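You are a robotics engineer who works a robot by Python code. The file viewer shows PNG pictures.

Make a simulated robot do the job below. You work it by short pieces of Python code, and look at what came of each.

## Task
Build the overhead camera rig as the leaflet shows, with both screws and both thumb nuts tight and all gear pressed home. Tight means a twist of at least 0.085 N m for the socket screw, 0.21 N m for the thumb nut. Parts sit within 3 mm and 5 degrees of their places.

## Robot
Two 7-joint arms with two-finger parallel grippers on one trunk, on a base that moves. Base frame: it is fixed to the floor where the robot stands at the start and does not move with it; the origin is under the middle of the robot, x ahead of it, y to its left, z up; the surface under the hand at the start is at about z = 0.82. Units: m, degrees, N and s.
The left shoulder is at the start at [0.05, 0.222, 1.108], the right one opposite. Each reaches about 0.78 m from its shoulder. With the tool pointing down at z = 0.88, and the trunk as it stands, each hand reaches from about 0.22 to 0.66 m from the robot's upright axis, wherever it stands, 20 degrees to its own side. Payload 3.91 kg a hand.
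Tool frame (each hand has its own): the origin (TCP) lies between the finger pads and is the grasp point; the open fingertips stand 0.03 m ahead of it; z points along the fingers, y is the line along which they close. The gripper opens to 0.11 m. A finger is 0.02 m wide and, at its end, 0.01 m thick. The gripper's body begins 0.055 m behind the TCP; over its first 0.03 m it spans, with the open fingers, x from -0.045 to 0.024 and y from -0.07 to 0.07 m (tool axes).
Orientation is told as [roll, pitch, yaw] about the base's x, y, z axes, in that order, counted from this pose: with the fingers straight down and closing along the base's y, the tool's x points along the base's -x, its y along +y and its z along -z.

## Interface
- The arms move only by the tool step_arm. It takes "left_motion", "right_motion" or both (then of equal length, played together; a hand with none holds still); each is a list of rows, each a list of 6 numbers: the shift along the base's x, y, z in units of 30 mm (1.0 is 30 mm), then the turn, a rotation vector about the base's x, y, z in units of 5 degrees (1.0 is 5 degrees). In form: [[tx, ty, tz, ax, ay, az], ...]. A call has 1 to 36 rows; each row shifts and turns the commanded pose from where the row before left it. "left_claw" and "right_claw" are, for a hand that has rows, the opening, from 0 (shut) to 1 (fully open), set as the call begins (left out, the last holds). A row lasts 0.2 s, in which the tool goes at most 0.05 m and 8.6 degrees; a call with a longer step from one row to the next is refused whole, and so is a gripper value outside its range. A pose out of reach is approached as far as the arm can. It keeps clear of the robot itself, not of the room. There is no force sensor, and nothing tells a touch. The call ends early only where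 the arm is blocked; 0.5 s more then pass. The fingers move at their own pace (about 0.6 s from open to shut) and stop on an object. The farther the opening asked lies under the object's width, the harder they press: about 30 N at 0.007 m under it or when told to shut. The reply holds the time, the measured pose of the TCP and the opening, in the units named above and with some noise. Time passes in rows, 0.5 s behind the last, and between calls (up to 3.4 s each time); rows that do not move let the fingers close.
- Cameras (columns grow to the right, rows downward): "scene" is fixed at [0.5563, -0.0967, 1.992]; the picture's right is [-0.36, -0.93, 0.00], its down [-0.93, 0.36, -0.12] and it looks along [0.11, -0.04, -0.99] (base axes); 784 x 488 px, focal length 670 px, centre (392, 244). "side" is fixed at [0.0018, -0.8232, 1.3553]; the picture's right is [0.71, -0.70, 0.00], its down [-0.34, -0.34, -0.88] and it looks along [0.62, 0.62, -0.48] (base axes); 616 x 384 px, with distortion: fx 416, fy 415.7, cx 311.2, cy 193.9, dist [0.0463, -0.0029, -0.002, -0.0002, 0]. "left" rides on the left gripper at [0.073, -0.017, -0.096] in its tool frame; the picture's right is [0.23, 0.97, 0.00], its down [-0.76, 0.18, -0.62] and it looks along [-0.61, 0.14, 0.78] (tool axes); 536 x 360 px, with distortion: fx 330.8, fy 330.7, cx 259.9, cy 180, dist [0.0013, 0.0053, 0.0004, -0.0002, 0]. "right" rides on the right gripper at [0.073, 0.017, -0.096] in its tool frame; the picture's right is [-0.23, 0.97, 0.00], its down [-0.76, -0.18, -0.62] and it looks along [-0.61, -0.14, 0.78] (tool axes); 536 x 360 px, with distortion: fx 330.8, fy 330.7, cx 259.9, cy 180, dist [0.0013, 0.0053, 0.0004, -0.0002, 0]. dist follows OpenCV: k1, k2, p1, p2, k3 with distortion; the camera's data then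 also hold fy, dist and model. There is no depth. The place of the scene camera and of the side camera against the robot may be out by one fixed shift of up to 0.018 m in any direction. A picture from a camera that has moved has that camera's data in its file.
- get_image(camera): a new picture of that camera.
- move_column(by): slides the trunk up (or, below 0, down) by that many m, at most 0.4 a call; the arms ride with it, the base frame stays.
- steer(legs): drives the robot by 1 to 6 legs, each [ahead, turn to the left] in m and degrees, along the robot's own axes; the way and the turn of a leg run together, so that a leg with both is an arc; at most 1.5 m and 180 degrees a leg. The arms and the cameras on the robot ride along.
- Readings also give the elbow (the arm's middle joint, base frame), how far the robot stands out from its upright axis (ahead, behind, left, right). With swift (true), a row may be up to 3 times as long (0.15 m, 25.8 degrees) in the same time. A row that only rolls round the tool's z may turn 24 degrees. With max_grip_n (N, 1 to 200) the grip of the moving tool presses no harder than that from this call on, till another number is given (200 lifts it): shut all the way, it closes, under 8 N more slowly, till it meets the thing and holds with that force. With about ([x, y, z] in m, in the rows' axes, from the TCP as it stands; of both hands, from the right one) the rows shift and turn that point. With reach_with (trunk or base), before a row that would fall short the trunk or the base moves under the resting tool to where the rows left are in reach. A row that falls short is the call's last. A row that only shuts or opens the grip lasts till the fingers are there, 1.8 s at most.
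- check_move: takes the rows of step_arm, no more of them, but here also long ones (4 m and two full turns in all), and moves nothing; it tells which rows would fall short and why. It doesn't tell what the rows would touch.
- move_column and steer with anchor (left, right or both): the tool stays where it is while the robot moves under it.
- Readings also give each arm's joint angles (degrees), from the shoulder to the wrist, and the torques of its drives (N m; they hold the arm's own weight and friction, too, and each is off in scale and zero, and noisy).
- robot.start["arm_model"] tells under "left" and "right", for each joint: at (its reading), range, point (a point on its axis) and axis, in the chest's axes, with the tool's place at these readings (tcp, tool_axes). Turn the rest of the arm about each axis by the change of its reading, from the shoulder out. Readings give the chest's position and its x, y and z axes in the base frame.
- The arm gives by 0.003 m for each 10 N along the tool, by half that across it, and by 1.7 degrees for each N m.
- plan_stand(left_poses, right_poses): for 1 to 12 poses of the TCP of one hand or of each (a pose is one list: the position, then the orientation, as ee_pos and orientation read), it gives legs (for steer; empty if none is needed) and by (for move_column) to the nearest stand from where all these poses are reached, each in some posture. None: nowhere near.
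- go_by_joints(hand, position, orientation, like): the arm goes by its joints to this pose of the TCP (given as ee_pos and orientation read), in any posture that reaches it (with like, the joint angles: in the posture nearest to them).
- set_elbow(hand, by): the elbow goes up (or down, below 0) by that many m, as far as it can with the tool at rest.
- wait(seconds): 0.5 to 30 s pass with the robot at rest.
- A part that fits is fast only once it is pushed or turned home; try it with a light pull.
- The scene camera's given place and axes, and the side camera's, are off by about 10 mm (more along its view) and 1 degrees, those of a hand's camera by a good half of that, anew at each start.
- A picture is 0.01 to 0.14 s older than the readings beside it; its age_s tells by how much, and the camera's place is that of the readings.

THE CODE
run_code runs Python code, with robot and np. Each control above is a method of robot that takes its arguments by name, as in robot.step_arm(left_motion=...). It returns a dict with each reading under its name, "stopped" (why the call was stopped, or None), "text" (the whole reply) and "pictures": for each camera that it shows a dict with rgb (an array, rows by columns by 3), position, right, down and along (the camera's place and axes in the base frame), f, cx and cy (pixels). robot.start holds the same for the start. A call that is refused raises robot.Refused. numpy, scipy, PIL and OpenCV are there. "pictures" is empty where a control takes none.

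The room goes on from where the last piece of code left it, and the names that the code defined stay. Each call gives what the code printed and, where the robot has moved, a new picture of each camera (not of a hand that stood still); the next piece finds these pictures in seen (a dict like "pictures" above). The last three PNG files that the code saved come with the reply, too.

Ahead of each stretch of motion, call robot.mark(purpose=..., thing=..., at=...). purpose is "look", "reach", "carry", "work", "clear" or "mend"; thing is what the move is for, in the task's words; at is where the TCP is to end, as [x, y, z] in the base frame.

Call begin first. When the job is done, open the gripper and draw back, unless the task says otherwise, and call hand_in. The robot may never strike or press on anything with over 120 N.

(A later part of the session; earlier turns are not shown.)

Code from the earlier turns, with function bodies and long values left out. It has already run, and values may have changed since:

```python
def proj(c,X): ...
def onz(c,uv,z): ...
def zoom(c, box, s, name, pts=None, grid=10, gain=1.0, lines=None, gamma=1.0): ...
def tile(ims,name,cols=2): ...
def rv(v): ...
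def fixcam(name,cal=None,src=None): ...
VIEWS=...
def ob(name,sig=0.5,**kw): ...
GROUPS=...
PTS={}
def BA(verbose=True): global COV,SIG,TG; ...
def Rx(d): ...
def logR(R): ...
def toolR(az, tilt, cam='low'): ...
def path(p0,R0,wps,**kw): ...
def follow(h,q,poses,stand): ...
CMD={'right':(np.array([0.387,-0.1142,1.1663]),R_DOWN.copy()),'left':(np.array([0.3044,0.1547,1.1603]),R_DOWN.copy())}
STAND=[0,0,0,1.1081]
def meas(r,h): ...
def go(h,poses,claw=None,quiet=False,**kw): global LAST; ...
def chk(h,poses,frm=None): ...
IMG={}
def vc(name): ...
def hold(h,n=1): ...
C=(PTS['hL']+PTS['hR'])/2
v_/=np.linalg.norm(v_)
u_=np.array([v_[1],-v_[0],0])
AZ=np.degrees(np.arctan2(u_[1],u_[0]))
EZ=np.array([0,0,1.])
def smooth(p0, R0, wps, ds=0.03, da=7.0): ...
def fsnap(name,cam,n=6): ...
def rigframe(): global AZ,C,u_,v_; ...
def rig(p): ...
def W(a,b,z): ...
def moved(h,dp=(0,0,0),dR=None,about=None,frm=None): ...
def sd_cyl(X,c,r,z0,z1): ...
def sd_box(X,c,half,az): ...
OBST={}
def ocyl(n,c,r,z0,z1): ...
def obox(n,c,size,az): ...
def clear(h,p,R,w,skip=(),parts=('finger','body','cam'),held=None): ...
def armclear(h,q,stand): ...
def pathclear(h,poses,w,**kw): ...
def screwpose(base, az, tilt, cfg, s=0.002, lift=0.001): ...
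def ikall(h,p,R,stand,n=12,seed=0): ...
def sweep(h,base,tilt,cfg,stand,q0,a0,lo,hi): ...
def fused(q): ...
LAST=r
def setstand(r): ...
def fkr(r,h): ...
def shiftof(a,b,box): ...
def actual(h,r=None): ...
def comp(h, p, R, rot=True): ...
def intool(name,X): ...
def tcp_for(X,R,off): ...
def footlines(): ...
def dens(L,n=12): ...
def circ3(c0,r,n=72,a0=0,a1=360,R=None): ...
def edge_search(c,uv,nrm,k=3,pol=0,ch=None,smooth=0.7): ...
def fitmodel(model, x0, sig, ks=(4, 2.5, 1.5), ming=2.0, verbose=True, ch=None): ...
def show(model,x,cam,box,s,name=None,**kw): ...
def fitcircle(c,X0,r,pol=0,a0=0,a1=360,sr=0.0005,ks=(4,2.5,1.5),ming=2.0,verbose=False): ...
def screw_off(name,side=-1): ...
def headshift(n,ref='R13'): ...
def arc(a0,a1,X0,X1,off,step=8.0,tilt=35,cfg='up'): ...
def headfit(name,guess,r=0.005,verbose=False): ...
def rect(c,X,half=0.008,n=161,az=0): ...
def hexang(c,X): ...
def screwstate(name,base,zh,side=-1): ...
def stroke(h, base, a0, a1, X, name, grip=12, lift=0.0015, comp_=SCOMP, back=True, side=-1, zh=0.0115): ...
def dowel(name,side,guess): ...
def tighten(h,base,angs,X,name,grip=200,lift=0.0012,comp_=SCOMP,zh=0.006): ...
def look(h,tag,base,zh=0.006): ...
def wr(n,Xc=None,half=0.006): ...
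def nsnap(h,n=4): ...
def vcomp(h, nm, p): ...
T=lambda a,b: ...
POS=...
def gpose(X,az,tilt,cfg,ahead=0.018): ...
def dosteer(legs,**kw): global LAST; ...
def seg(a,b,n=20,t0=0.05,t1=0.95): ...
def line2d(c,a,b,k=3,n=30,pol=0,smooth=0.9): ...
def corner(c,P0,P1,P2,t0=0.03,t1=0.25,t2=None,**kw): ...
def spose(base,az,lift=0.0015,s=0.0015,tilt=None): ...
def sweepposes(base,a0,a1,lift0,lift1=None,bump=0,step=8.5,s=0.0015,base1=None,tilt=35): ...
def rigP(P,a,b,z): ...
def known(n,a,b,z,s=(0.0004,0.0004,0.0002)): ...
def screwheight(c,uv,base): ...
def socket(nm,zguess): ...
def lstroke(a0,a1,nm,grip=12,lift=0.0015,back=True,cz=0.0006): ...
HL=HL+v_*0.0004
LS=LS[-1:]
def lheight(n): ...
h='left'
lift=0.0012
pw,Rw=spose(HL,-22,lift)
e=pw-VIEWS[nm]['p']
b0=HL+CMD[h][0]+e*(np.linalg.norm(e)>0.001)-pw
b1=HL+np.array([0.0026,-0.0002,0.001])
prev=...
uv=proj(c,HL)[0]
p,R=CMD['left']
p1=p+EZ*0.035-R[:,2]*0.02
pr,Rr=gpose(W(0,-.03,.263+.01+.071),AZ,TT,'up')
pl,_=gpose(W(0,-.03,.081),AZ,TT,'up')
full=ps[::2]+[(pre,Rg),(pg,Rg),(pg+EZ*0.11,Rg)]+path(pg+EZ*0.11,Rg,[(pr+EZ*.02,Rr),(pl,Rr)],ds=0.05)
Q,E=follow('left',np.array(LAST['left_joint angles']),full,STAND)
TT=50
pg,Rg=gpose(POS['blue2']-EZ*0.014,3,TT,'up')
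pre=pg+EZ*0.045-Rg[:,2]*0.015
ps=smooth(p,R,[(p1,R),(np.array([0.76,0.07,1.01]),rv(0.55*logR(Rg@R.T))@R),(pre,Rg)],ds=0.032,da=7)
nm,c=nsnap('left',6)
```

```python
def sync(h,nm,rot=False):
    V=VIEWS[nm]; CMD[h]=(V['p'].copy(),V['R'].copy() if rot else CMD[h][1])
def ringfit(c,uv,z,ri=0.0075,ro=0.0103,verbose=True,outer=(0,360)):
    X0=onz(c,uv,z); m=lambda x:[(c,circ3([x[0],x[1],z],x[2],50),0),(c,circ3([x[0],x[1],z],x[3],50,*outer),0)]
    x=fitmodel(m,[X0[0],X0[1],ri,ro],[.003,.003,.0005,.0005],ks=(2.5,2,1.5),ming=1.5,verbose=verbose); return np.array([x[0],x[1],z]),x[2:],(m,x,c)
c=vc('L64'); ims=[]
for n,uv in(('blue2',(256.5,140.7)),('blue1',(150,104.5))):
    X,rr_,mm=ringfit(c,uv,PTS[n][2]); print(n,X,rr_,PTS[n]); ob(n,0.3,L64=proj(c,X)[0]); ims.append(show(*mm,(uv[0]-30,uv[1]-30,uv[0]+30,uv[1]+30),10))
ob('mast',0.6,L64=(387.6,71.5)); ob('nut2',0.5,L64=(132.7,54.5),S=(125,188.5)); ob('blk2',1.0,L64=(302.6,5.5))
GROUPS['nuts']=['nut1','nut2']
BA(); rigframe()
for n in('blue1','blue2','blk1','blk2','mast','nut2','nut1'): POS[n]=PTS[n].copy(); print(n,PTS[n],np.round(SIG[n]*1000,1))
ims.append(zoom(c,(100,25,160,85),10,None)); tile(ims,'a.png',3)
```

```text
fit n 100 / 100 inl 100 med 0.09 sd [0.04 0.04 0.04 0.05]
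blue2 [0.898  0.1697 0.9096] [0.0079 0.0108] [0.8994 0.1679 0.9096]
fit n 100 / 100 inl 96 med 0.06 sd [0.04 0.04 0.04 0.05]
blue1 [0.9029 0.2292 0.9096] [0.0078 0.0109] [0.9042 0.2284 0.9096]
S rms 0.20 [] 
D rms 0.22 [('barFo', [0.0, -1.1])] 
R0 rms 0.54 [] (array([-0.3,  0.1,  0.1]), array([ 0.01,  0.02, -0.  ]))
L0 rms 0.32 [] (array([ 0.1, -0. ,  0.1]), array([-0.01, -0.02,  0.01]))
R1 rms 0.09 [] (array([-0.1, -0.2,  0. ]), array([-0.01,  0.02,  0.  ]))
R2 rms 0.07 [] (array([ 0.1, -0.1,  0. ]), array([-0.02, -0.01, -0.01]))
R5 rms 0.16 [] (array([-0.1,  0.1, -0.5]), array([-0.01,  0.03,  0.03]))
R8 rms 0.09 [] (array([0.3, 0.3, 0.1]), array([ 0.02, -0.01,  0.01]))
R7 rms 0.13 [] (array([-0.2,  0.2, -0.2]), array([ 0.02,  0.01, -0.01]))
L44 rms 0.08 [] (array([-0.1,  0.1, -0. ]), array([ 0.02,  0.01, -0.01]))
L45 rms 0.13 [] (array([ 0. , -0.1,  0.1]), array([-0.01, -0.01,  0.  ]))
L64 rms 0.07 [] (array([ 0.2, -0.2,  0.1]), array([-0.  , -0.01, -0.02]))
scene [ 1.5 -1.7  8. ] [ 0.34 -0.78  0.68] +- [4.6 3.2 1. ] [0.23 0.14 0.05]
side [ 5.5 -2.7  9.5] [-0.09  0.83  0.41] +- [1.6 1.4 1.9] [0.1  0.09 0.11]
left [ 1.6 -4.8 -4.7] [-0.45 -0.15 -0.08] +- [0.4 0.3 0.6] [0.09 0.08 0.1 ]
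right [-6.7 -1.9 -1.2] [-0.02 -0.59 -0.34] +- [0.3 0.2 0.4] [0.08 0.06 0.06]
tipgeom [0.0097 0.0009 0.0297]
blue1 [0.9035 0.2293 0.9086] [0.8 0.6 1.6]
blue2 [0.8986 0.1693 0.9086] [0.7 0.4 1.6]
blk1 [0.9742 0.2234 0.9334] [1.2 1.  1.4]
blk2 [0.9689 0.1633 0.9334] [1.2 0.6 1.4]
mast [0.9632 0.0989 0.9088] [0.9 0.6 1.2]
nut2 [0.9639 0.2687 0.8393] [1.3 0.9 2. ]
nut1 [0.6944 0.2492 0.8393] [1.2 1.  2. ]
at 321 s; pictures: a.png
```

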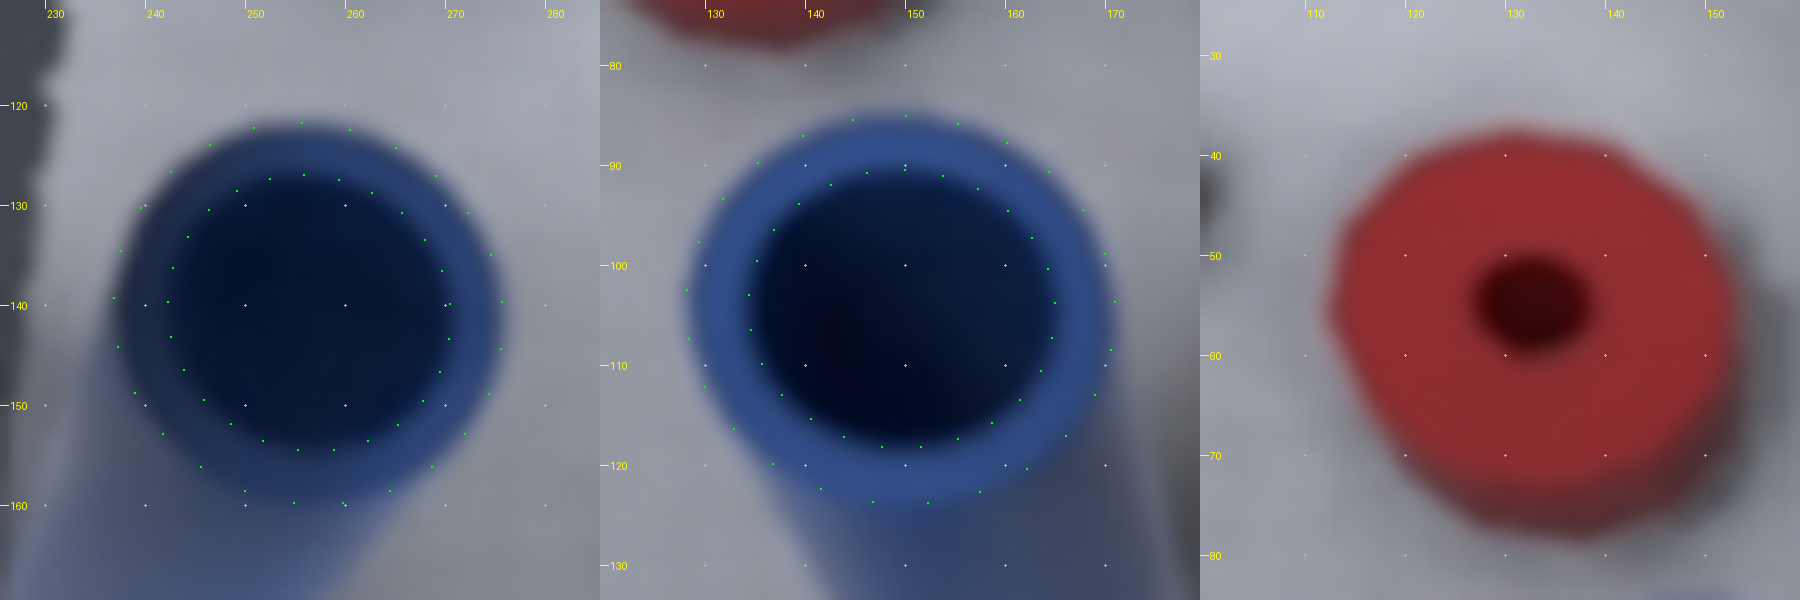

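```python
def sync(h,nm,rot=False):
    V=VIEWS[nm]; CMD[h]=(V['p'].copy(),V['R'].copy() if rot else CMD[h][1])
def sil(c,A,B,r,n=15):
    # two silhouette lines of a cylinder from A to B
    A=np.array(A);B=np.array(B); a=(B-A)/np.linalg.norm(B-A); w=c['position']-A; w=w-a*(w@a); D=np.linalg.norm(w); w/=D; s_=np.cross(a,w); k=r/D
    return [seg(A+o,B+o,n,0,1) for o in(r*(k*w+np.sqrt(1-k*k)*s_),r*(k*w-np.sqrt(1-k*k)*s_))]
def tubefit(nm,top,L,ri=0.0078,ro=0.0109,verbose=True,sz=0.001,rng=(0.4,0.95)):
    c=vc(nm); w=c['position']-top; a0=np.degrees(np.arctan2(w[1],w[0]))
    def m(x):
        T=np.array([x[0],x[1],x[2]]); B=T+[x[3],x[4],-L]
        return [(c,circ3(T,ri,50),0),(c,circ3(T,ro,24,a0+120,a0+240),0),(c,circ3(B,ro,24,a0-65,a0+65),0)]+[(c,s_,0) for s_ in sil(c,T+(B-T)*rng[0],T+(B-T)*rng[1],ro)]
    x=fitmodel(m,[*top,0,0],[.003,.003,sz,.003,.003],ks=(4,2.5,1.5),ming=1.0,verbose=verbose); T=x[:3].copy(); return T,T+[x[3],x[4],-L],(m,x,c)
sync('left','L64')
pg,Rg=gpose(POS['blue2']-EZ*0.014,3,TT,'up')
r=go('left',path(*CMD['left'],[(pg+EZ*0.02,Rg),(pg,Rg,dict(ds=0.01))],ds=0.02))
n0,c=nsnap('left',3); T,B,mm0=tubefit(n0,POS['blue2'],0.085); print(T,B,intool(n0,T),intool(n0,B))
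assert abs(intool(n0,T)[1])<0.0025
r=go('left',hold('left'),claw=0,max_grip_n=12)
pr,Rr=gpose(W(0,-.03,.081),AZ,TT,'up')
robot.mark(purpose='carry',thing='blue spacer',at=pr.tolist())
n1,c=nsnap('left',3); T,B,mm1=tubefit(n1,T,0.085); print(T,B,intool(n1,T),intool(n1,B))
tile([show(*mm0,(200,100,320,220),6),show(*mm1,(200,100,320,220),6)],'a.png')
```

```text
t=322.2 left cmd [0.8849 0.1686 0.9062] meas-cmd [ 1.3 -1.  -0.2] [-0.07  0.1   0.12] fk-cmd [1.2 0.1 0.3] [0.03 0.09 0.21] open 0.0367
   q [  50.6  101.   -76.3   79.3   50.6  -34.1 -109.2] tau [3.59, 8.47, 5.77, -2.45, -0.52, 0.33, 0.0] chest z 1.1103 stopped: None
L65 cam-cmd [1.2 2.  0.2] [-0.   0.1  0.3]
fit n 122 / 128 inl 116 med 0.14 sd [0.15 0.07 0.37 0.13 0.12]
[0.8974 0.1696 0.9108] [0.8975 0.1696 0.8258] [ 0.0108 -0.0002  0.0058] [-0.0542 -0.0002  0.0607]
t=323.4 left cmd [0.8849 0.1686 0.9062] meas-cmd [ 1.2 -1.  -0.2] [-0.01  0.1   0.2 ] fk-cmd [ 1.   0.4 -0.2] [0.03 0.14 0.28] open 0.0213
   q [  50.5  101.   -76.3   79.3   50.6  -34.1 -109.1] tau [3.63, 8.76, 5.96, -2.4, -0.51, 0.3, -0.02] chest z 1.1103 stopped: None
L66 cam-cmd [1.1 2.1 0.1] [0.01 0.11 0.3 ]
fit n 108 / 128 inl 100 med 0.18 sd [0.15 0.07 0.37 0.23 0.34]
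[0.8972 0.1698 0.9109] [0.8975 0.1698 0.8259] [ 0.011  -0.0002  0.0056] [-0.0538 -0.0001  0.0605]
at 323 s; pictures: scene, left, side, a.png
```

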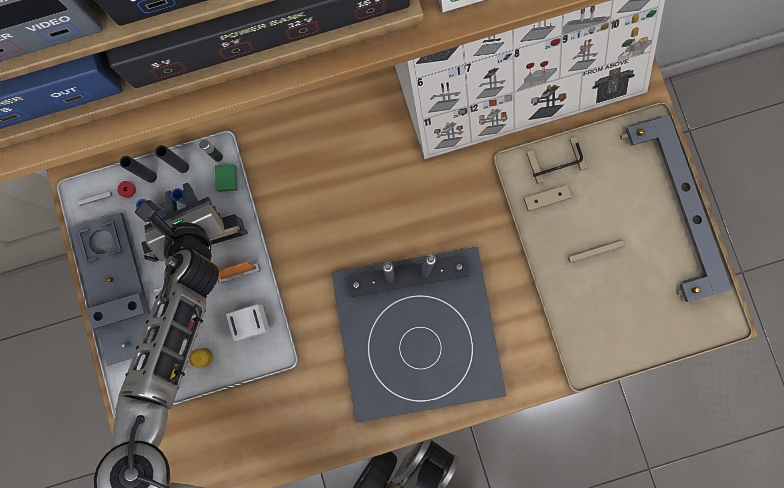

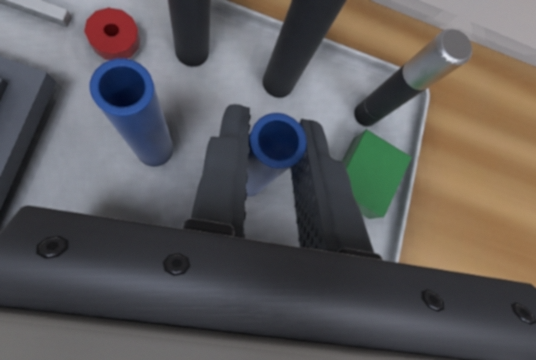

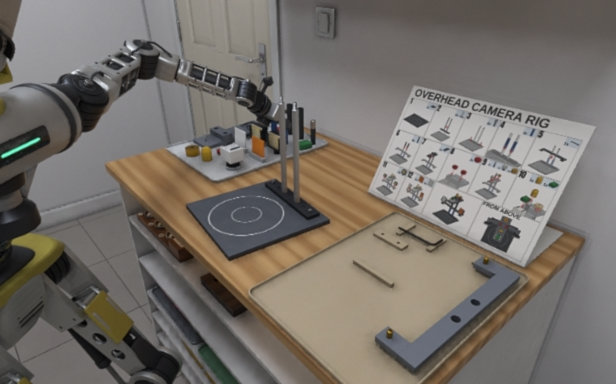

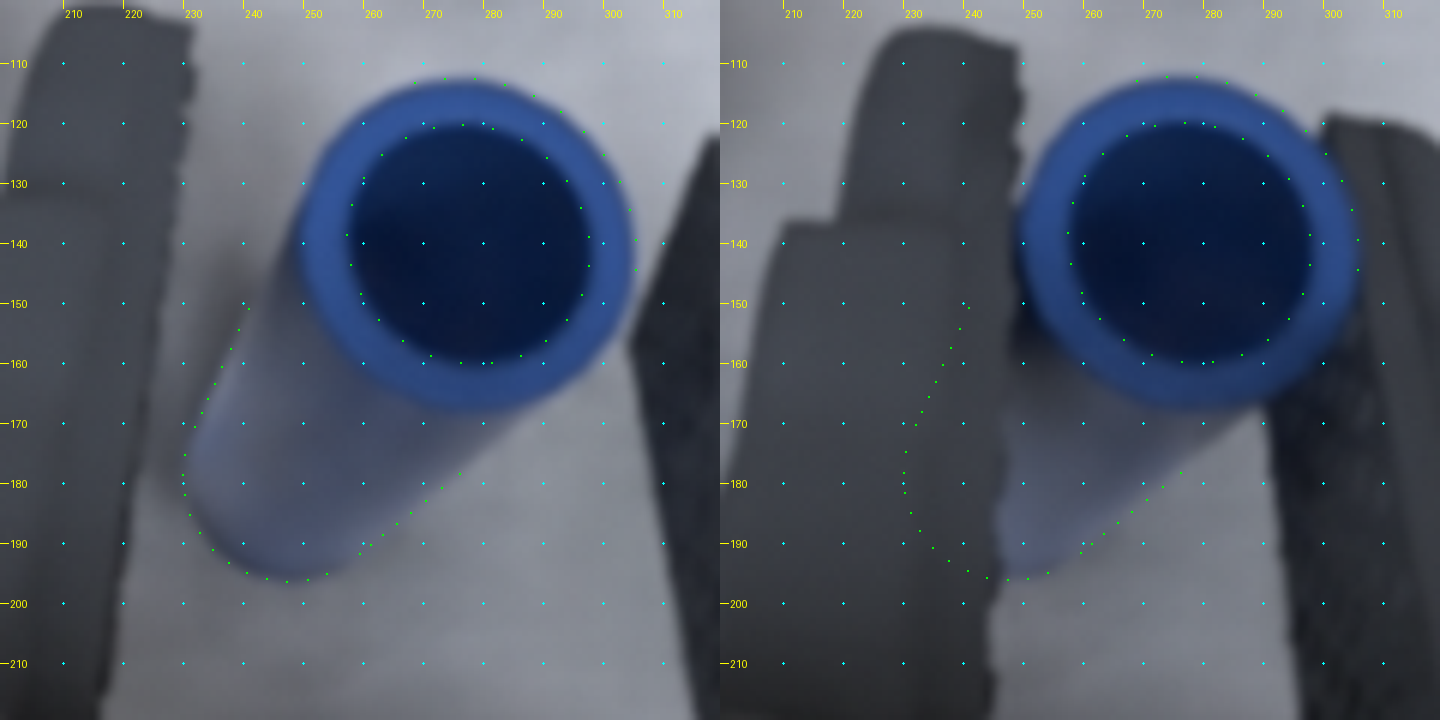

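```python
RI,RO=0.008,0.011
T,B,mm1=tubefit(n0,T,0.085,RI,RO); Tt,Bt=intool(n0,T),intool(n0,B); print(T,Tt,Bt)
def tubepts(Tt,Bt,r):
    a=(Tt-Bt)/np.linalg.norm(Tt-Bt); e1=np.cross(a,[0,1,0]); e1/=np.linalg.norm(e1); e2=np.cross(a,e1)
    return np.array([Bt+(Tt-Bt)*s+r*(e1*np.cos(t)+e2*np.sin(t)) for s in np.linspace(0,1,10) for t in np.linspace(0,6.28,12)])
SC=fixcam('scene',src=IMG['Sx']); dv=fsnap('Dx','side',6); s=fsnap('Sx','scene',6)
tile([zoom(s,(375,250,445,290),12,None,grid=5,pts=proj(s,[W(0,.03,.263),W(0,-.03,.263)])),zoom(dv,(265,85,315,125),12,None,grid=5,pts=proj(dv,[W(0,b,z) for b in(.03,-.03) for z in(.263,.247)]))],'a.png')
del OBST['blue2']
p,R=CMD['left']; Rr=toolR(AZ,TT,'up'); hov=tcp_for(W(0,-.03,.263+.012),Rr,Bt)
ps=smooth(p,R,[(p+EZ*0.03,R),(p+EZ*0.10+[-0.015,-0.01,0],R),(np.array([0.70,0.03,1.17]),toolR(-6,TT,'up')),(hov+EZ*0.015+v_*0.04,Rr),(hov,Rr)],ds=0.033)
print(len(ps),pathclear('left',ps[1:],0.022,held=tubepts(Tt,Bt,RO),skip=('trayL','table')),chk('left',ps))
```

```text
fit n 123 / 128 inl 117 med 0.12 sd [0.14 0.07 0.36 0.13 0.13]
[0.8982 0.1693 0.9085] [0.0096 0.0003 0.0079] [-0.0556  0.      0.0624]
18 ((0.0126, 'held', 'rodR'), 16) True
at 323 s; pictures: scene, side, a.png
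```

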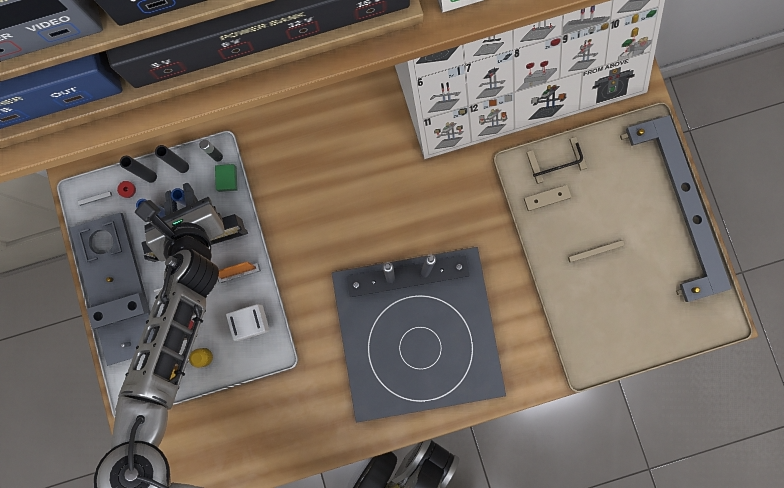

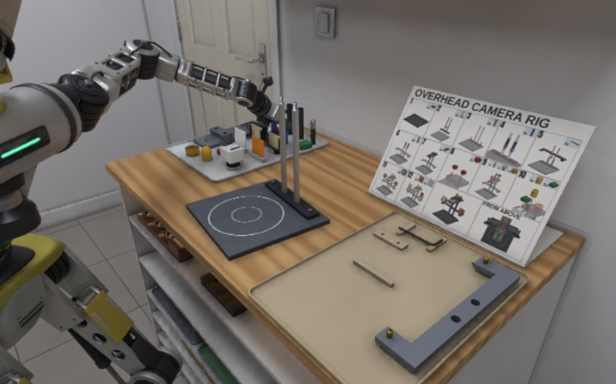

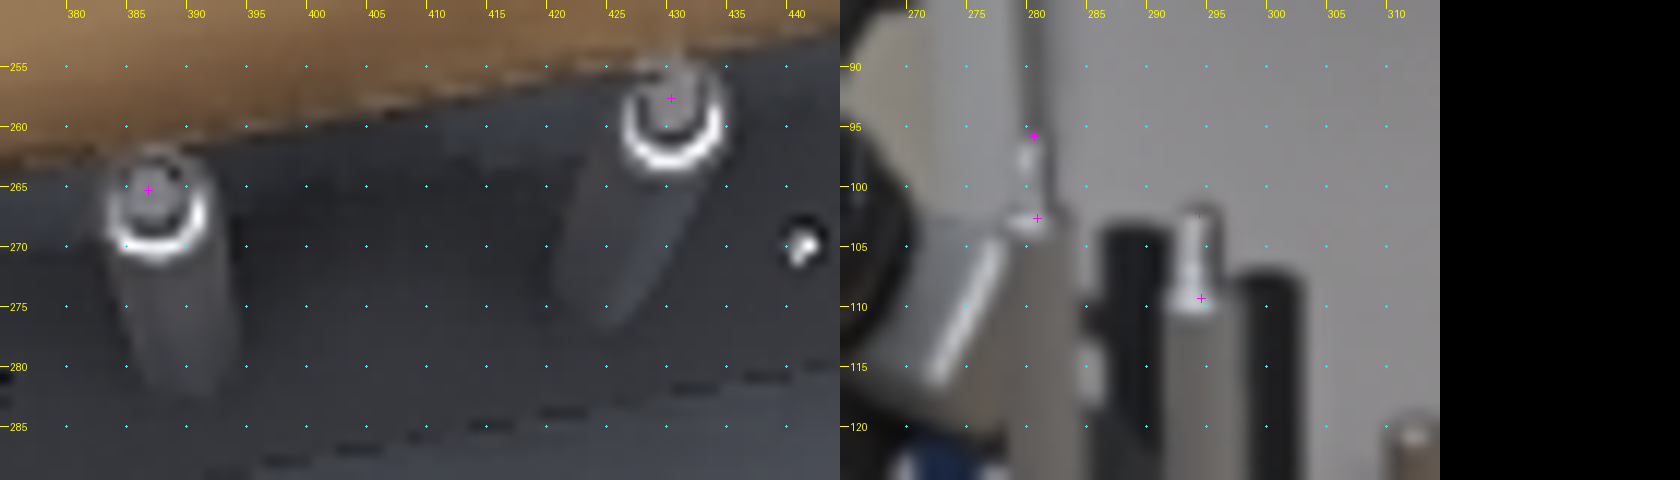

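```python
r=go('left',ps)
nm,c=nsnap('left',6); s=fsnap('Sx','scene',4); dv=fsnap('Dx','side',4)
V=VIEWS[nm]
zoom(c,(100,90,340,240),6,'a.png',gamma=0.8,pts=proj(c,[W(0,b,z) for b in(.03,-.03) for z in(.263,.247)]+[V['p']+V['R']@Tt,V['p']+V['R']@Bt]))
tile([zoom(s,(370,220,470,300),8,None),zoom(dv,(255,40,335,125),8,None)],'b.png')
```

```text
t=328.0 left cmd [ 0.6176 -0.1659  1.1891] meas-cmd [-0.  -1.3 -0.6] [ 0.    0.   -0.04] fk-cmd [ 0.8 -0.2 -0.4] [0.16 0.02 0.08] open 0.0212
   q [ 121.3   59.5  -88.2  111.4   62.9 -110.8  -99.6] tau [8.72, -3.39, 5.68, -2.43, -0.77, 0.24, 0.02] chest z 1.1152 stopped: None
L67 cam-cmd [-0.6  0.3 -0.9] [0.11 0.03 0.1 ]
at 328 s; pictures: scene, left, side, a.png, b.png
```

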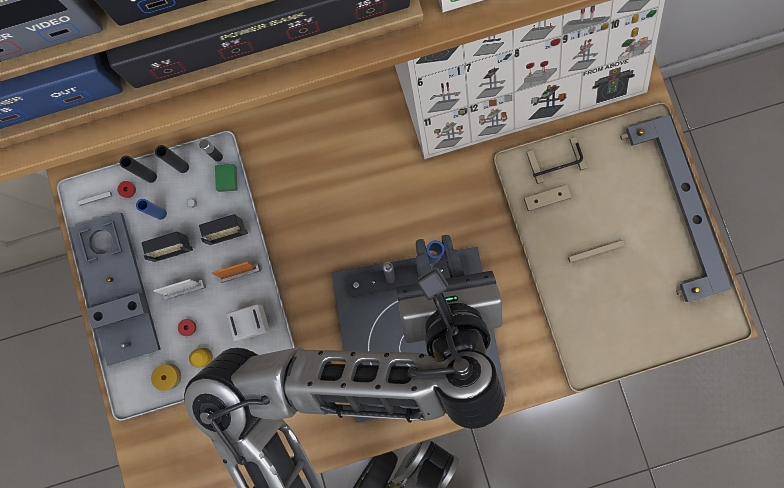

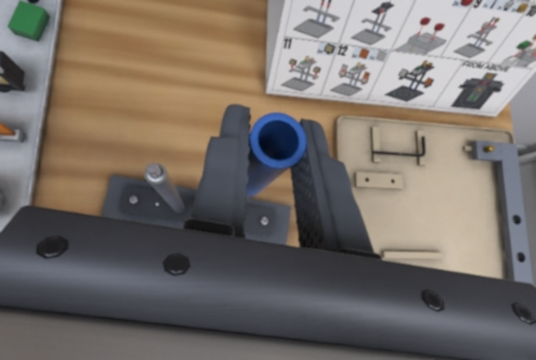

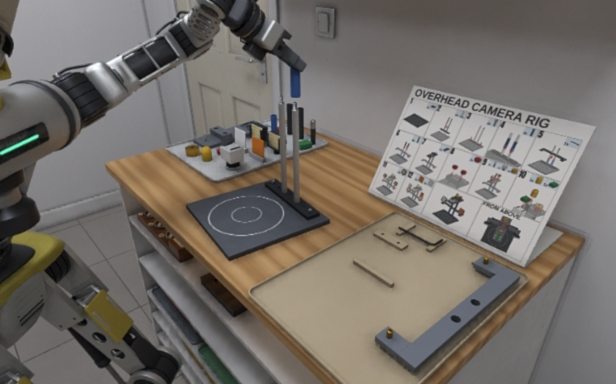

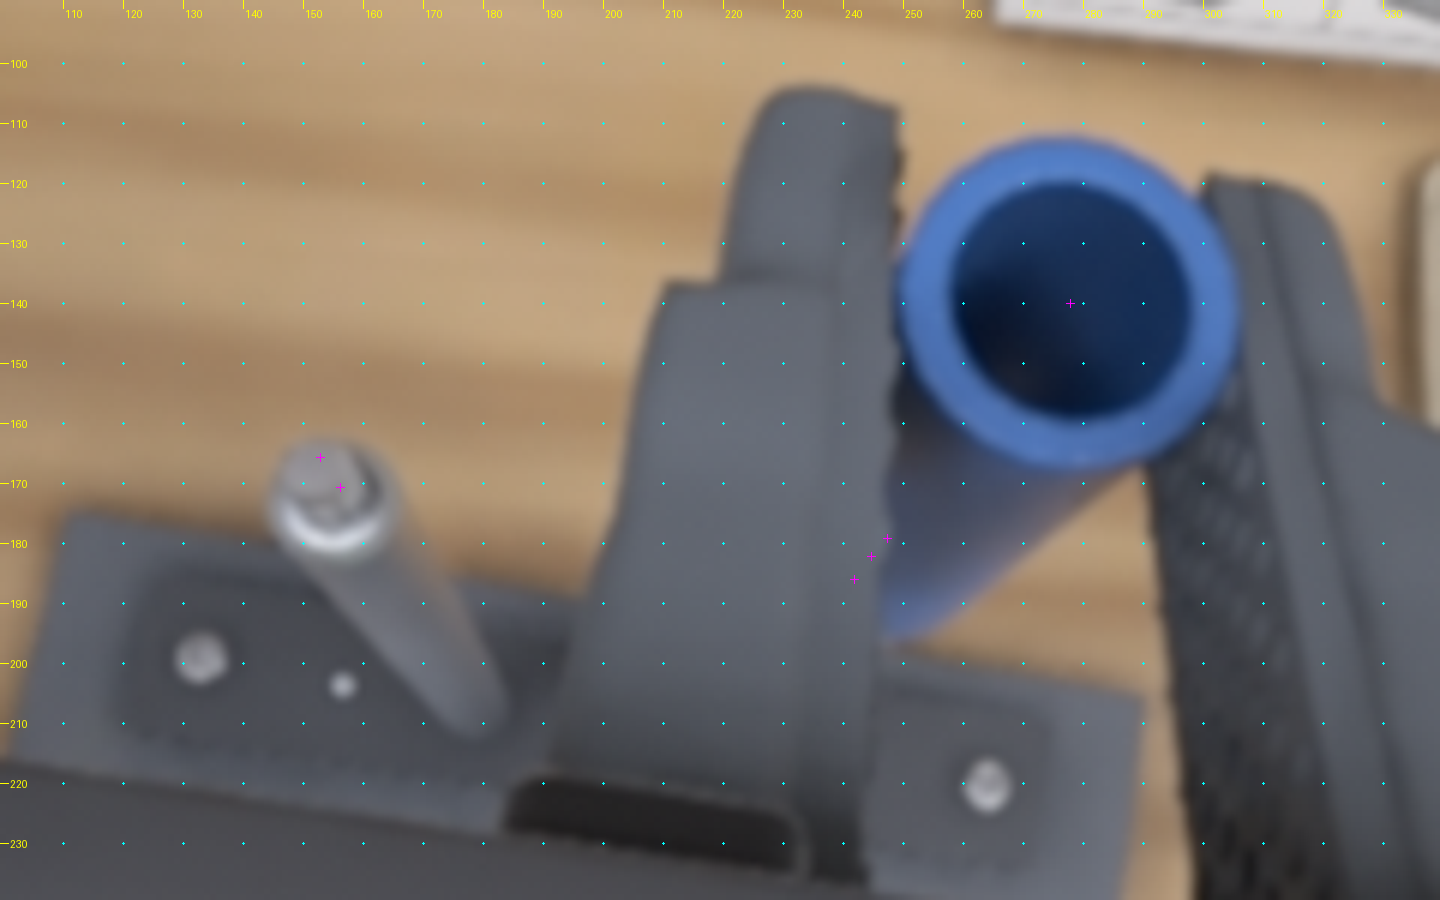

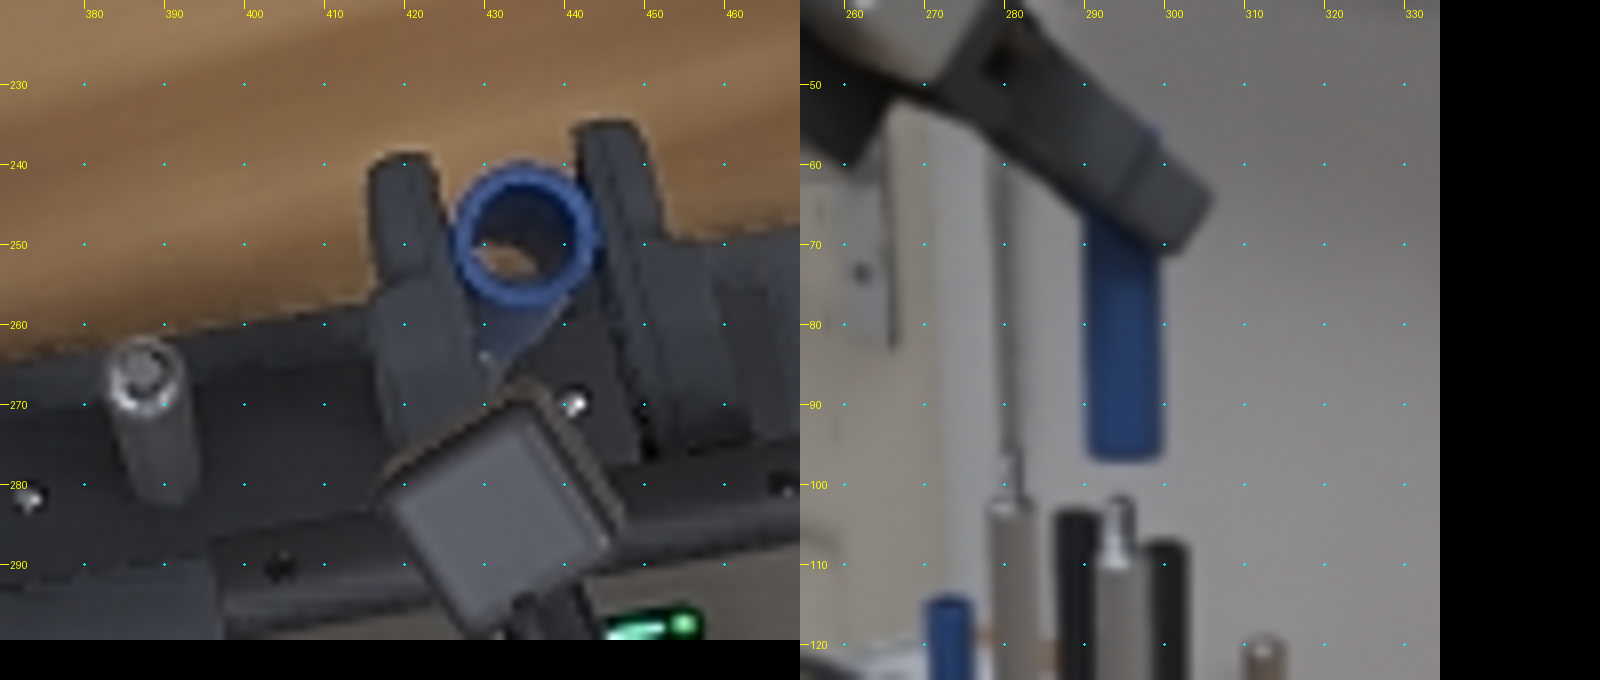

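```python
def rodfit(c,b,verbose=True,zs=(0.10,0.235),guess=(0,0)):
    def m(x):
        o=u_*x[0]+v_*x[1]; w=c['position']-W(0,b,0); a0=np.degrees(np.arctan2(w[1],w[0]))
        return [(c,circ3(W(0,b,.246)+o,0.007,30,a0+100,a0+260),0)]+[(c,s_,0) for s_ in sil(c,W(0,b,zs[0])+o,W(0,b,zs[1])+o,0.007,14)]
    x=fitmodel(m,list(guess),[.003,.003],ks=(3,2,1.5),ming=1.0,verbose=verbose); return x,(m,x,c)
x,mm=rodfit(c,0.03,zs=(0.16,0.24),guess=(-0.0014,0.0003)); print('rod offset in this view',x*1000, 'stud top',rig(onz(c,(152.3,168),C[2]+.263)))
V=VIEWS[nm]; Bw=V['p']+V['R']@Bt; Tw=V['p']+V['R']@Tt; print('tube',rig(Tw),rig(Bw))
Xs,rs,ms=ringfit(s,(434.7,248.8),Tw[2],0.008,0.011); print('scene: tube top',rig(Xs),'left stud',rig(onz(s,(387.2,265.5),C[2]+.263)))
tile([show(*mm,(135,150,195,220),10),show(*ms,(415,230,455,270),16)],'a.png')
```

```text
fit n 56 / 58 inl 38 med 0.52 sd [0.13 0.12]
rod offset in this view [-1.1918  0.7818] stud top [ -1.5   30.04 263.  ]
tube [  0.25 -30.66 359.45] [  0.1  -30.28 274.45]
fit n 98 / 100 inl 94 med 0.13 sd [0.1  0.11 0.1  0.11]
scene: tube top [  0.53 -31.81 359.45] left stud [ -0.3  29.6 263. ]
at 328 s; pictures: a.png
```

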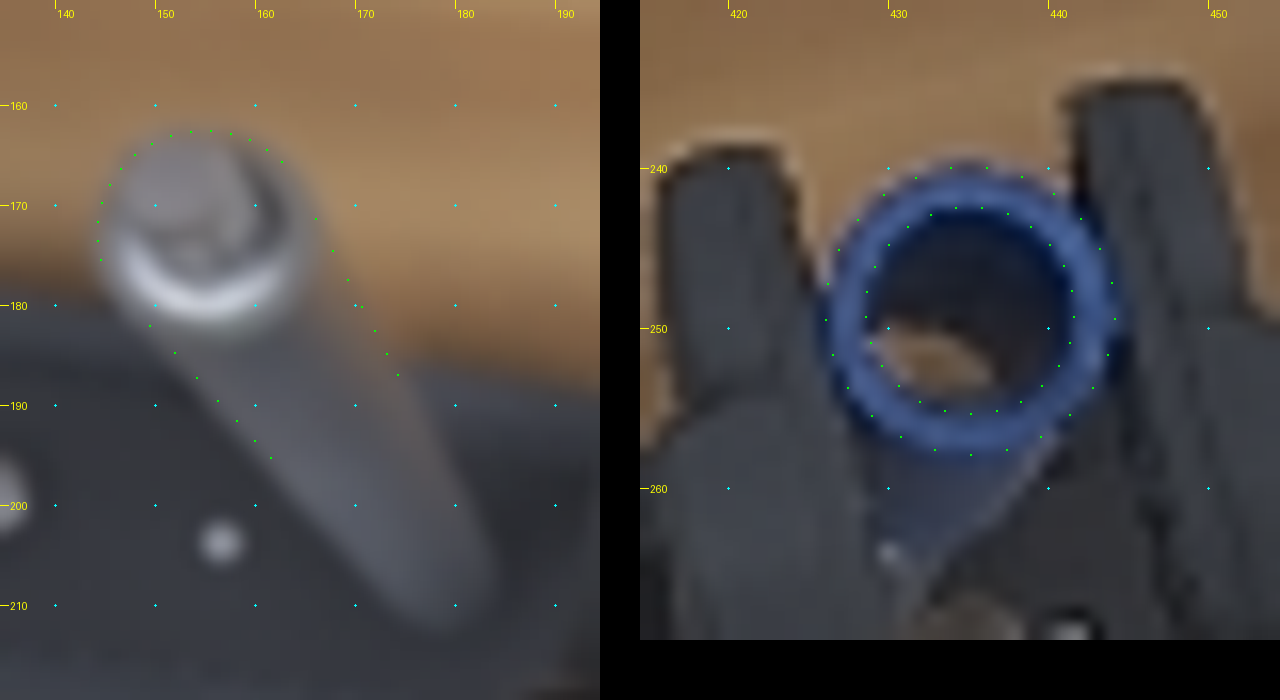

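```python
RR=0.0075
def rodfit(c,b,verbose=True,zs=(0.10,0.235),guess=(0,0),cap=True):
    def m(x):
        o=u_*x[0]+v_*x[1]; w=c['position']-W(0,b,0); a0=np.degrees(np.arctan2(w[1],w[0]))
        return ([(c,circ3(W(0,b,.245)+o,RR,30,a0+100,a0+260),0)] if cap else [])+[(c,s_,0) for s_ in sil(c,W(0,b,zs[0])+o,W(0,b,zs[1])+o,RR,14)]
    x=fitmodel(m,list(guess),[.003,.003],ks=(3,2,1.5),ming=1.0,verbose=verbose); return x,(m,x,c)
def ringshift(nm,ref,box=(252,112,304,168)): return shiftof(IMG[ref],IMG[nm],box)
ref=nm
dxy=-u_*0.0011+v_*0.0009
r=go('left',path(*CMD['left'],[moved('left',dxy-EZ*0.010),moved('left',dxy-EZ*0.024)],ds=0.007))
nm,c=nsnap('left',4); x,mm=rodfit(c,0.03,zs=(0.16,0.24),guess=(-0.001,0.0003)); V=VIEWS[nm]; Bw=V['p']+V['R']@Bt
o=rig(Bw)-[x[0]*1000,x[1]*1000-30,0]; print('bottom vs rod',o,ringshift(nm,ref))
show(*mm,(110,140,200,230),8,'a.png')
```

```text
t=329.4 left cmd [ 0.6168 -0.1648  1.1651] meas-cmd [ 0.9 -0.3 -2.1] [0.02 0.1  0.16] fk-cmd [ 1.4  0.9 -0. ] [0.   0.05 0.14] open 0.0212
   q [ 119.4   61.1  -88.5  114.    61.9 -109.9  -97.8] tau [8.65, -4.19, 5.44, -2.63, -0.92, 0.23, 0.03] chest z 1.1084 stopped: None
L68 cam-cmd [ 0.2  1.2 -0.7] [0.01 0.1  0.08]
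fit n 57 / 58 inl 38 med 0.43 sd [0.13 0.14]
bottom vs rod [  0.7949   1.259  250.11  ] [ 0.0269 -0.0022]
at 329 s; pictures: scene, left, side, a.png
```

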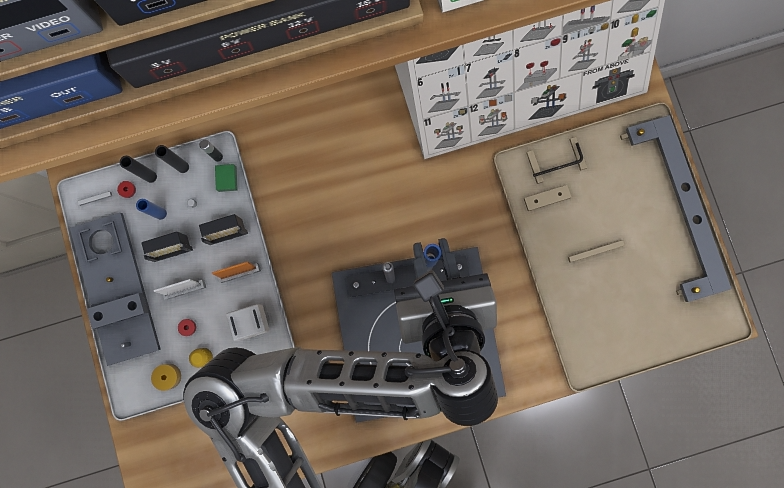

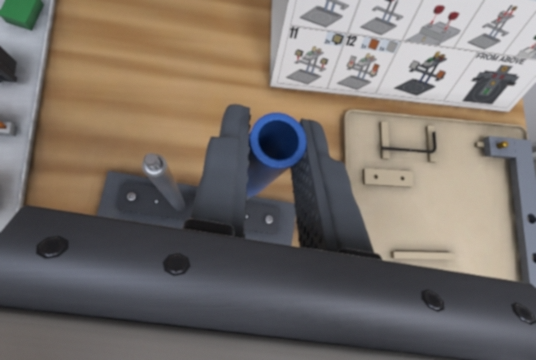

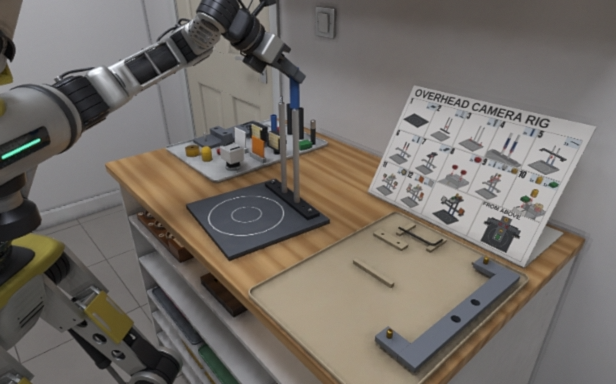

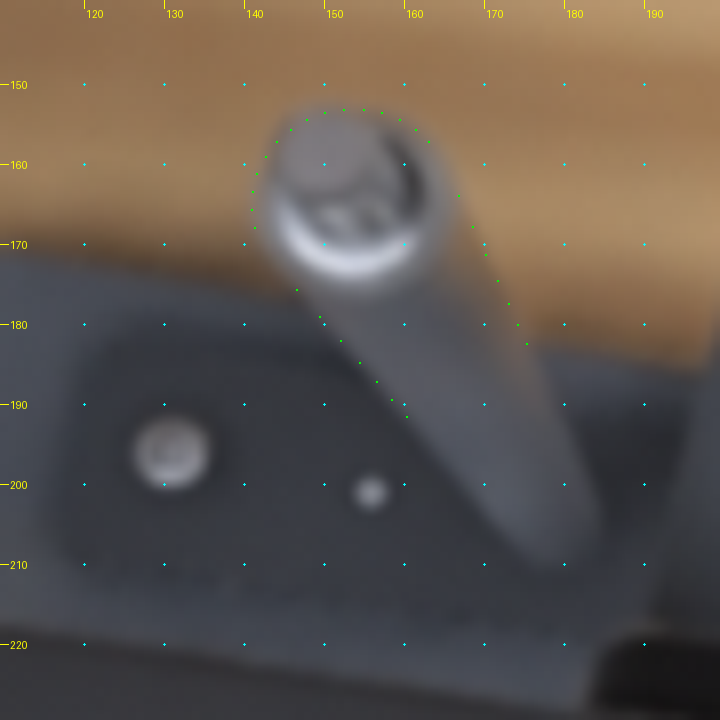

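```python
st=rig(onz(c,(149.7,158.7),C[2]+.263)); o2=rig(Bw)-[st[0],st[1]-60,0]; print(o2)
dxy=-(u_*(o[0]+o2[0])+v_*(o[1]+o2[1]))/2000*0.8
r=go('left',path(*CMD['left'],[moved('left',dxy-EZ*0.002),moved('left',dxy-EZ*0.016)],ds=0.003))
nm,c=nsnap('left',3); sh=ringshift(nm,ref); print(sh)
assert np.abs(sh).max()<2.5
def slide(h,zb,Bt,dsl=0.02):
    V=VIEWS[nm]; zc=(V['p']+V['R']@Bt)[2]-C[2]
    return go(h,path(*CMD[h],[moved(h,EZ*(zb-zc))],ds=dsl))
r=slide('left',0.13,Bt,0.018)
nm,c=nsnap('left',3); sh=ringshift(nm,ref,(250,112,304,124)); print(sh); V=VIEWS[nm]; print(rig(V['p']+V['R']@Tt),rig(V['p']+V['R']@Bt))
```

```text
[  1.1    1.57 250.11]
t=330.9 left cmd [ 0.6158 -0.1657  1.1491] meas-cmd [ 0.7 -0.3 -1.6] [ 0.06 -0.01  0.04] fk-cmd [ 0.5 -0.1 -0.3] [0.08 0.02 0.01] open 0.0212
   q [ 117.5   61.7  -89.1  115.9   60.8 -109.   -95.9] tau [8.6, -3.06, 5.4, -2.17, -0.84, 0.17, 0.03] chest z 1.1084 stopped: None
L69 cam-cmd [0.6 0.8 0.1] [ 0.   -0.05  0.04]
[ 0.018  -0.0615]
t=332.6 left cmd [ 0.6158 -0.1657  1.0447] meas-cmd [ 1.  -1.6 -0.6] [0.08 0.08 0.24] fk-cmd [ 1.2  0.7 -1.3] [0.17 0.08 0.19] open 0.0212
   q [ 105.4   66.3  -96.1  124.3   49.9 -101.   -85. ] tau [8.6, -1.91, 5.71, -1.12, -0.76, -0.03, -0.01] chest z 1.1121 stopped: None
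L70 cam-cmd [-0.8  0.4 -2.4] [0.09 0.09 0.09]
[-1.7513  2.3686]
[ -1.22 -30.52 214.32] [ -1.48 -30.13 129.32]
at 333 s; pictures: scene, left, side
```

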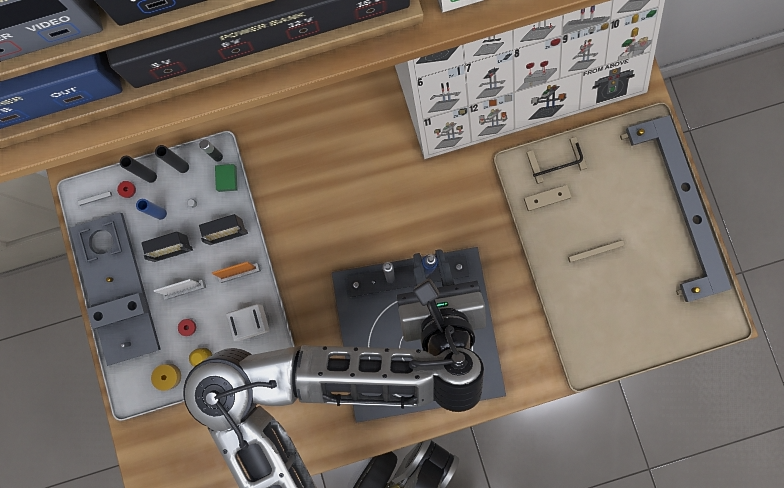

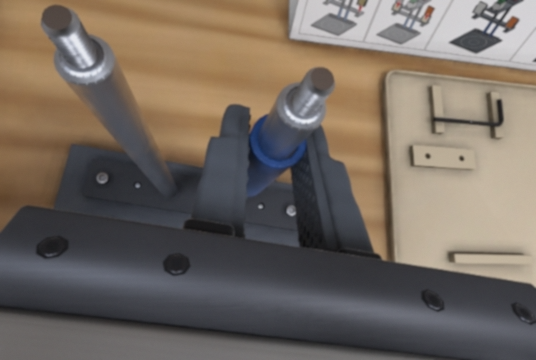

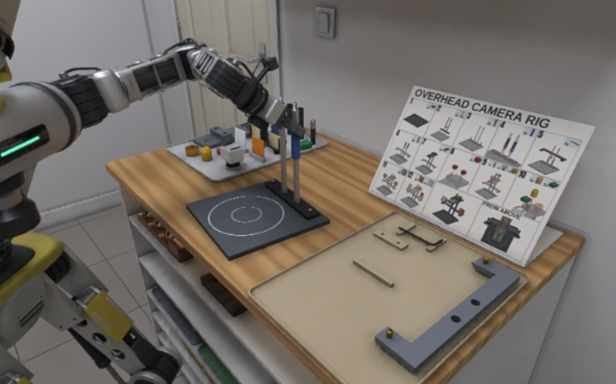

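```python
V=VIEWS[nm]; zc=(V['p']+V['R']@Bt)[2]-C[2]
r=go('left',path(*CMD['left'],[moved('left',EZ*(0.02-zc)+u_*0.0004),moved('left',EZ*(0.0108-zc)+u_*0.0004)+(dict(ds=0.005),)],ds=0.02))
robot.mark(purpose='clear',thing='blue spacer',at=(CMD['left'][0]-u_*0.04).tolist())
r=go('left',hold('left'),claw=0.33)
n2,c=nsnap('left',3); sync('left',n2)
ocyl('blueR',W(0,-.03,0),0.011,C[2],C[2]+0.095)
pg,Rg=gpose(POS['blue1']-EZ*0.014,5,TT,'up'); pre=pg+EZ*0.035-Rg[:,2]*0.01
p,R=CMD['left']
ps=smooth(p,R,[(p-u_*0.045+EZ*0.02,R),(W(-0.06,0.09,0.17),R),(np.array([0.78,0.17,1.0]),Rg),(pre,Rg)],ds=0.035)
print(len(ps),pathclear('left',ps[1:],0.036),clear('left',pg,Rg,0.036,skip=('blue1',)),chk('left',ps))
r=go('left',ps[:2],quiet=True) if 0 else None
robot.mark(purpose='reach',thing='blue spacer',at=pg.tolist())
r=go('left',ps)
nm,c=nsnap('left',4); sync('left',nm)
X,rr_,mm=ringfit(c,proj(c,POS['blue1'])[0],POS['blue1'][2],RI,RO); print(X,rr_,POS['blue1'])
```

```text
t=334.5 left cmd [ 0.6162 -0.1658  0.9261] meas-cmd [ 2.3 -0.9 -0.2] [0.08 0.08 0.24] fk-cmd [1.2 0.2 0.1] [0.01 0.09 0.1 ] open 0.0212
   q [  90.1   65.6 -103.7  123.8   34.   -92.1  -73.3] tau [8.96, -0.72, 5.74, -0.44, -0.92, -0.13, 0.0] chest z 1.1121 stopped: None
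t=335.1 left cmd [ 0.6162 -0.1658  0.9261] meas-cmd [ 2.3 -1.  -0.2] [0.08 0.08 0.24] fk-cmd [1.2 0.2 0.1] [0.01 0.09 0.1 ] open 0.036
   q [  90.1   65.6 -103.7  123.8   34.   -92.1  -73.3] tau [8.66, -0.55, 5.68, -0.54, -0.84, -0.2, -0.04] chest z 1.1121 stopped: None
L71 cam-cmd [ 0.8  1.5 -0.3] [0.04 0.01 0.09]
left hand would fall short: row 5, 6 (row 5: joint 4 at its end (1 is at the shoulder); short by 0.028 m and 0.0 degrees; another posture of the arm reaches the last pose; with reach_with the robot looks for a place from which the rows are in reach)
17 ((0.0132, 'finger', 'blue1'), 15) (0.0131, 'body', 'lamp1') False
t=336.5 left cmd [0.8821 0.2274 0.9476] meas-cmd [-293.7 -301.3   45.4] [  0.01   0.1  -16.8 ] fk-cmd [-293.7 -300.4   45.5] [  0.03   0.14 -16.73] open 0.036
   q [ 99.2  85.7 -97.7 144.   42.3 -99.2 -82.6] tau [4.77, -1.96, 4.72, -1.34, -0.96, -0.16, 0.01] chest z 1.1094 stopped: None
L72 cam-cmd [-293.  -299.4   44.9] [ -0.02   0.1  -16.73]
numpy/_core/fromnumeric.py:3860: RuntimeWarning: Mean of empty slice.
  return _methods._mean(a, axis=axis, dtype=dtype,
numpy/_core/_methods.py:144: RuntimeWarning: invalid value encountered in scalar divide
  ret = ret.dtype.type(ret / rcount)
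fit n 0 / 100 inl 0 med nan sd [3.  3.  0.5 0.5]
[0.9034 0.2292 0.9086] [0.008 0.011] [0.9035 0.2293 0.9086]
at 337 s; pictures: scene, left, side
```

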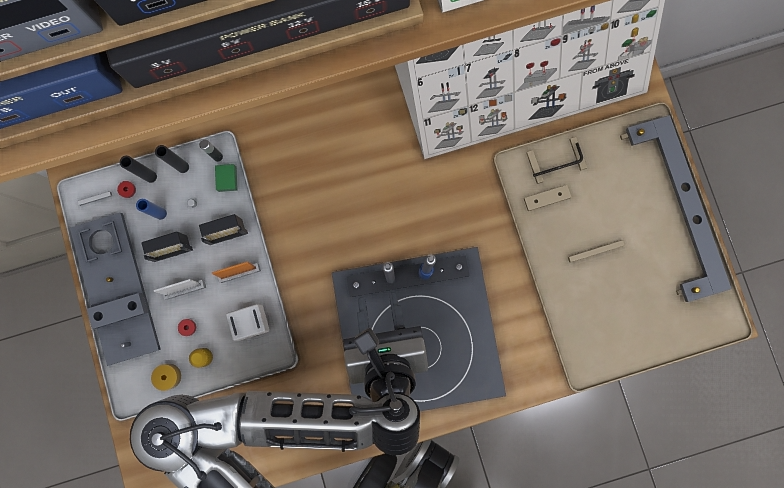

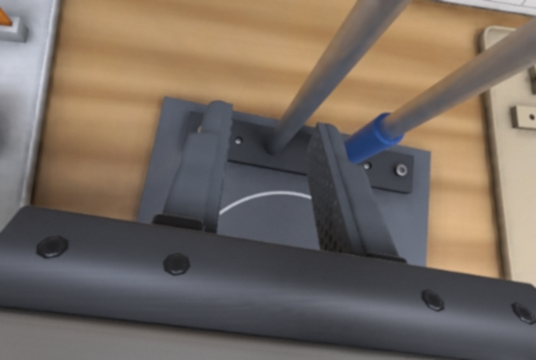

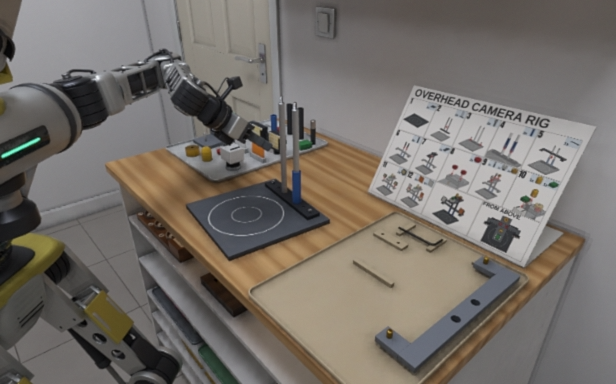

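```python
print(LAST['text'][:1200])
_go=go
def go(h,poses,claw=None,quiet=False,check=True,**kw):
    if check and len(poses)>4: assert chk(h,poses),'would fall short'
    r=_go(h,poses,claw,quiet,**kw); e=np.linalg.norm(meas(r,h)[0]-CMD[h][0])
    if e>0.012: print(r['text']); raise RuntimeError('off by %.3f'%e)
    return r
CMD['left']=(VIEWS[nm]['p'].copy(),toolR(AZ,TT,'up'))
p,R=CMD['left']; print(p,rig(p))
ps=smooth(p,R,[(W(0.0,0.135,0.185),toolR(-12,42,'up')),(np.array([0.78,0.15,1.01]),toolR(0,46,'up')),(pre,Rg)],ds=0.035)
print(len(ps),pathclear('left',ps,0.036),chk('left',ps))
Q,E=follow('left',np.array(LAST['left_joint angles']),ps,STAND); print(np.round(Q[:6]),E.max())
```

```text
t: 336.5
left_ee_pos: [0.5884, -0.0739, 0.993]
left_orientation: [0.0, 49.9, 168.2]
left_opening: 0.036
left_joint angles: [99.2, 85.7, -97.7, 144.0, 42.3, -99.2, -82.6]
left_joint torques: [4.77, -1.96, 4.72, -1.34, -0.96, -0.16, 0.01]
left_elbow: [0.545, 0.2292, 1.1146]
left hand out of reach, approached as far as the arm can: row 5 (row 5: joint 4 at its end (1 is at the shoulder); short by 0.03 m and 0.0 degrees)
right_ee_pos: [-0.0818, -0.5041, 1.0003]
right_orientation: [-0.2, 35.2, 104.5]
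right_opening: 0.022
right_joint angles: [125.4, 107.0, -108.1, 138.9, -112.3, 86.0, 51.0]
right_joint torques: [1.9, -4.33, 5.83, 0.09, -0.36, -0.46, -0.01]
right_elbow: [-0.3565, -0.2815, 1.0661]
left joints allow a turn about the tool's z of: [90.0, -250.0]
trunk travel left (down, up): [-0.35, 0.132]
robot x, y, heading: [0.0671, 0.0115, -55.2]
stands out: [0.406, 0.293, 0.579, 0.577]
chest position: [0.065, 0.008, 1.1094]
chest axes: [[0.5696, -0.8219, -0.0002], [0.8219, 0.5696, 0.0001], [0.0, -0.0002, 1.0]]
[ 0.6121 -0.049   0.9893] [-41.36  83.28 157.91]
12 ((0.0132, 'finger', 'blue1'), 11) True
[[  97.   99.  -93.  138.   47.  -87.  -98.]
 [  96.  103.  -87.  132.   54.  -84. -107.]
 [  93.  106.  -85.  129.   55.  -80. -111.]
 [  90.  110.  -83.  126.   55.  -76. -114.]
 [  87.  114.  -82.  123.   55.  -72. -116.]
 [  84.  116.  -81.  119.   56.  -67. -118.]] 7.13690499207152e-05
at 337 s; pictures: scene, side
```

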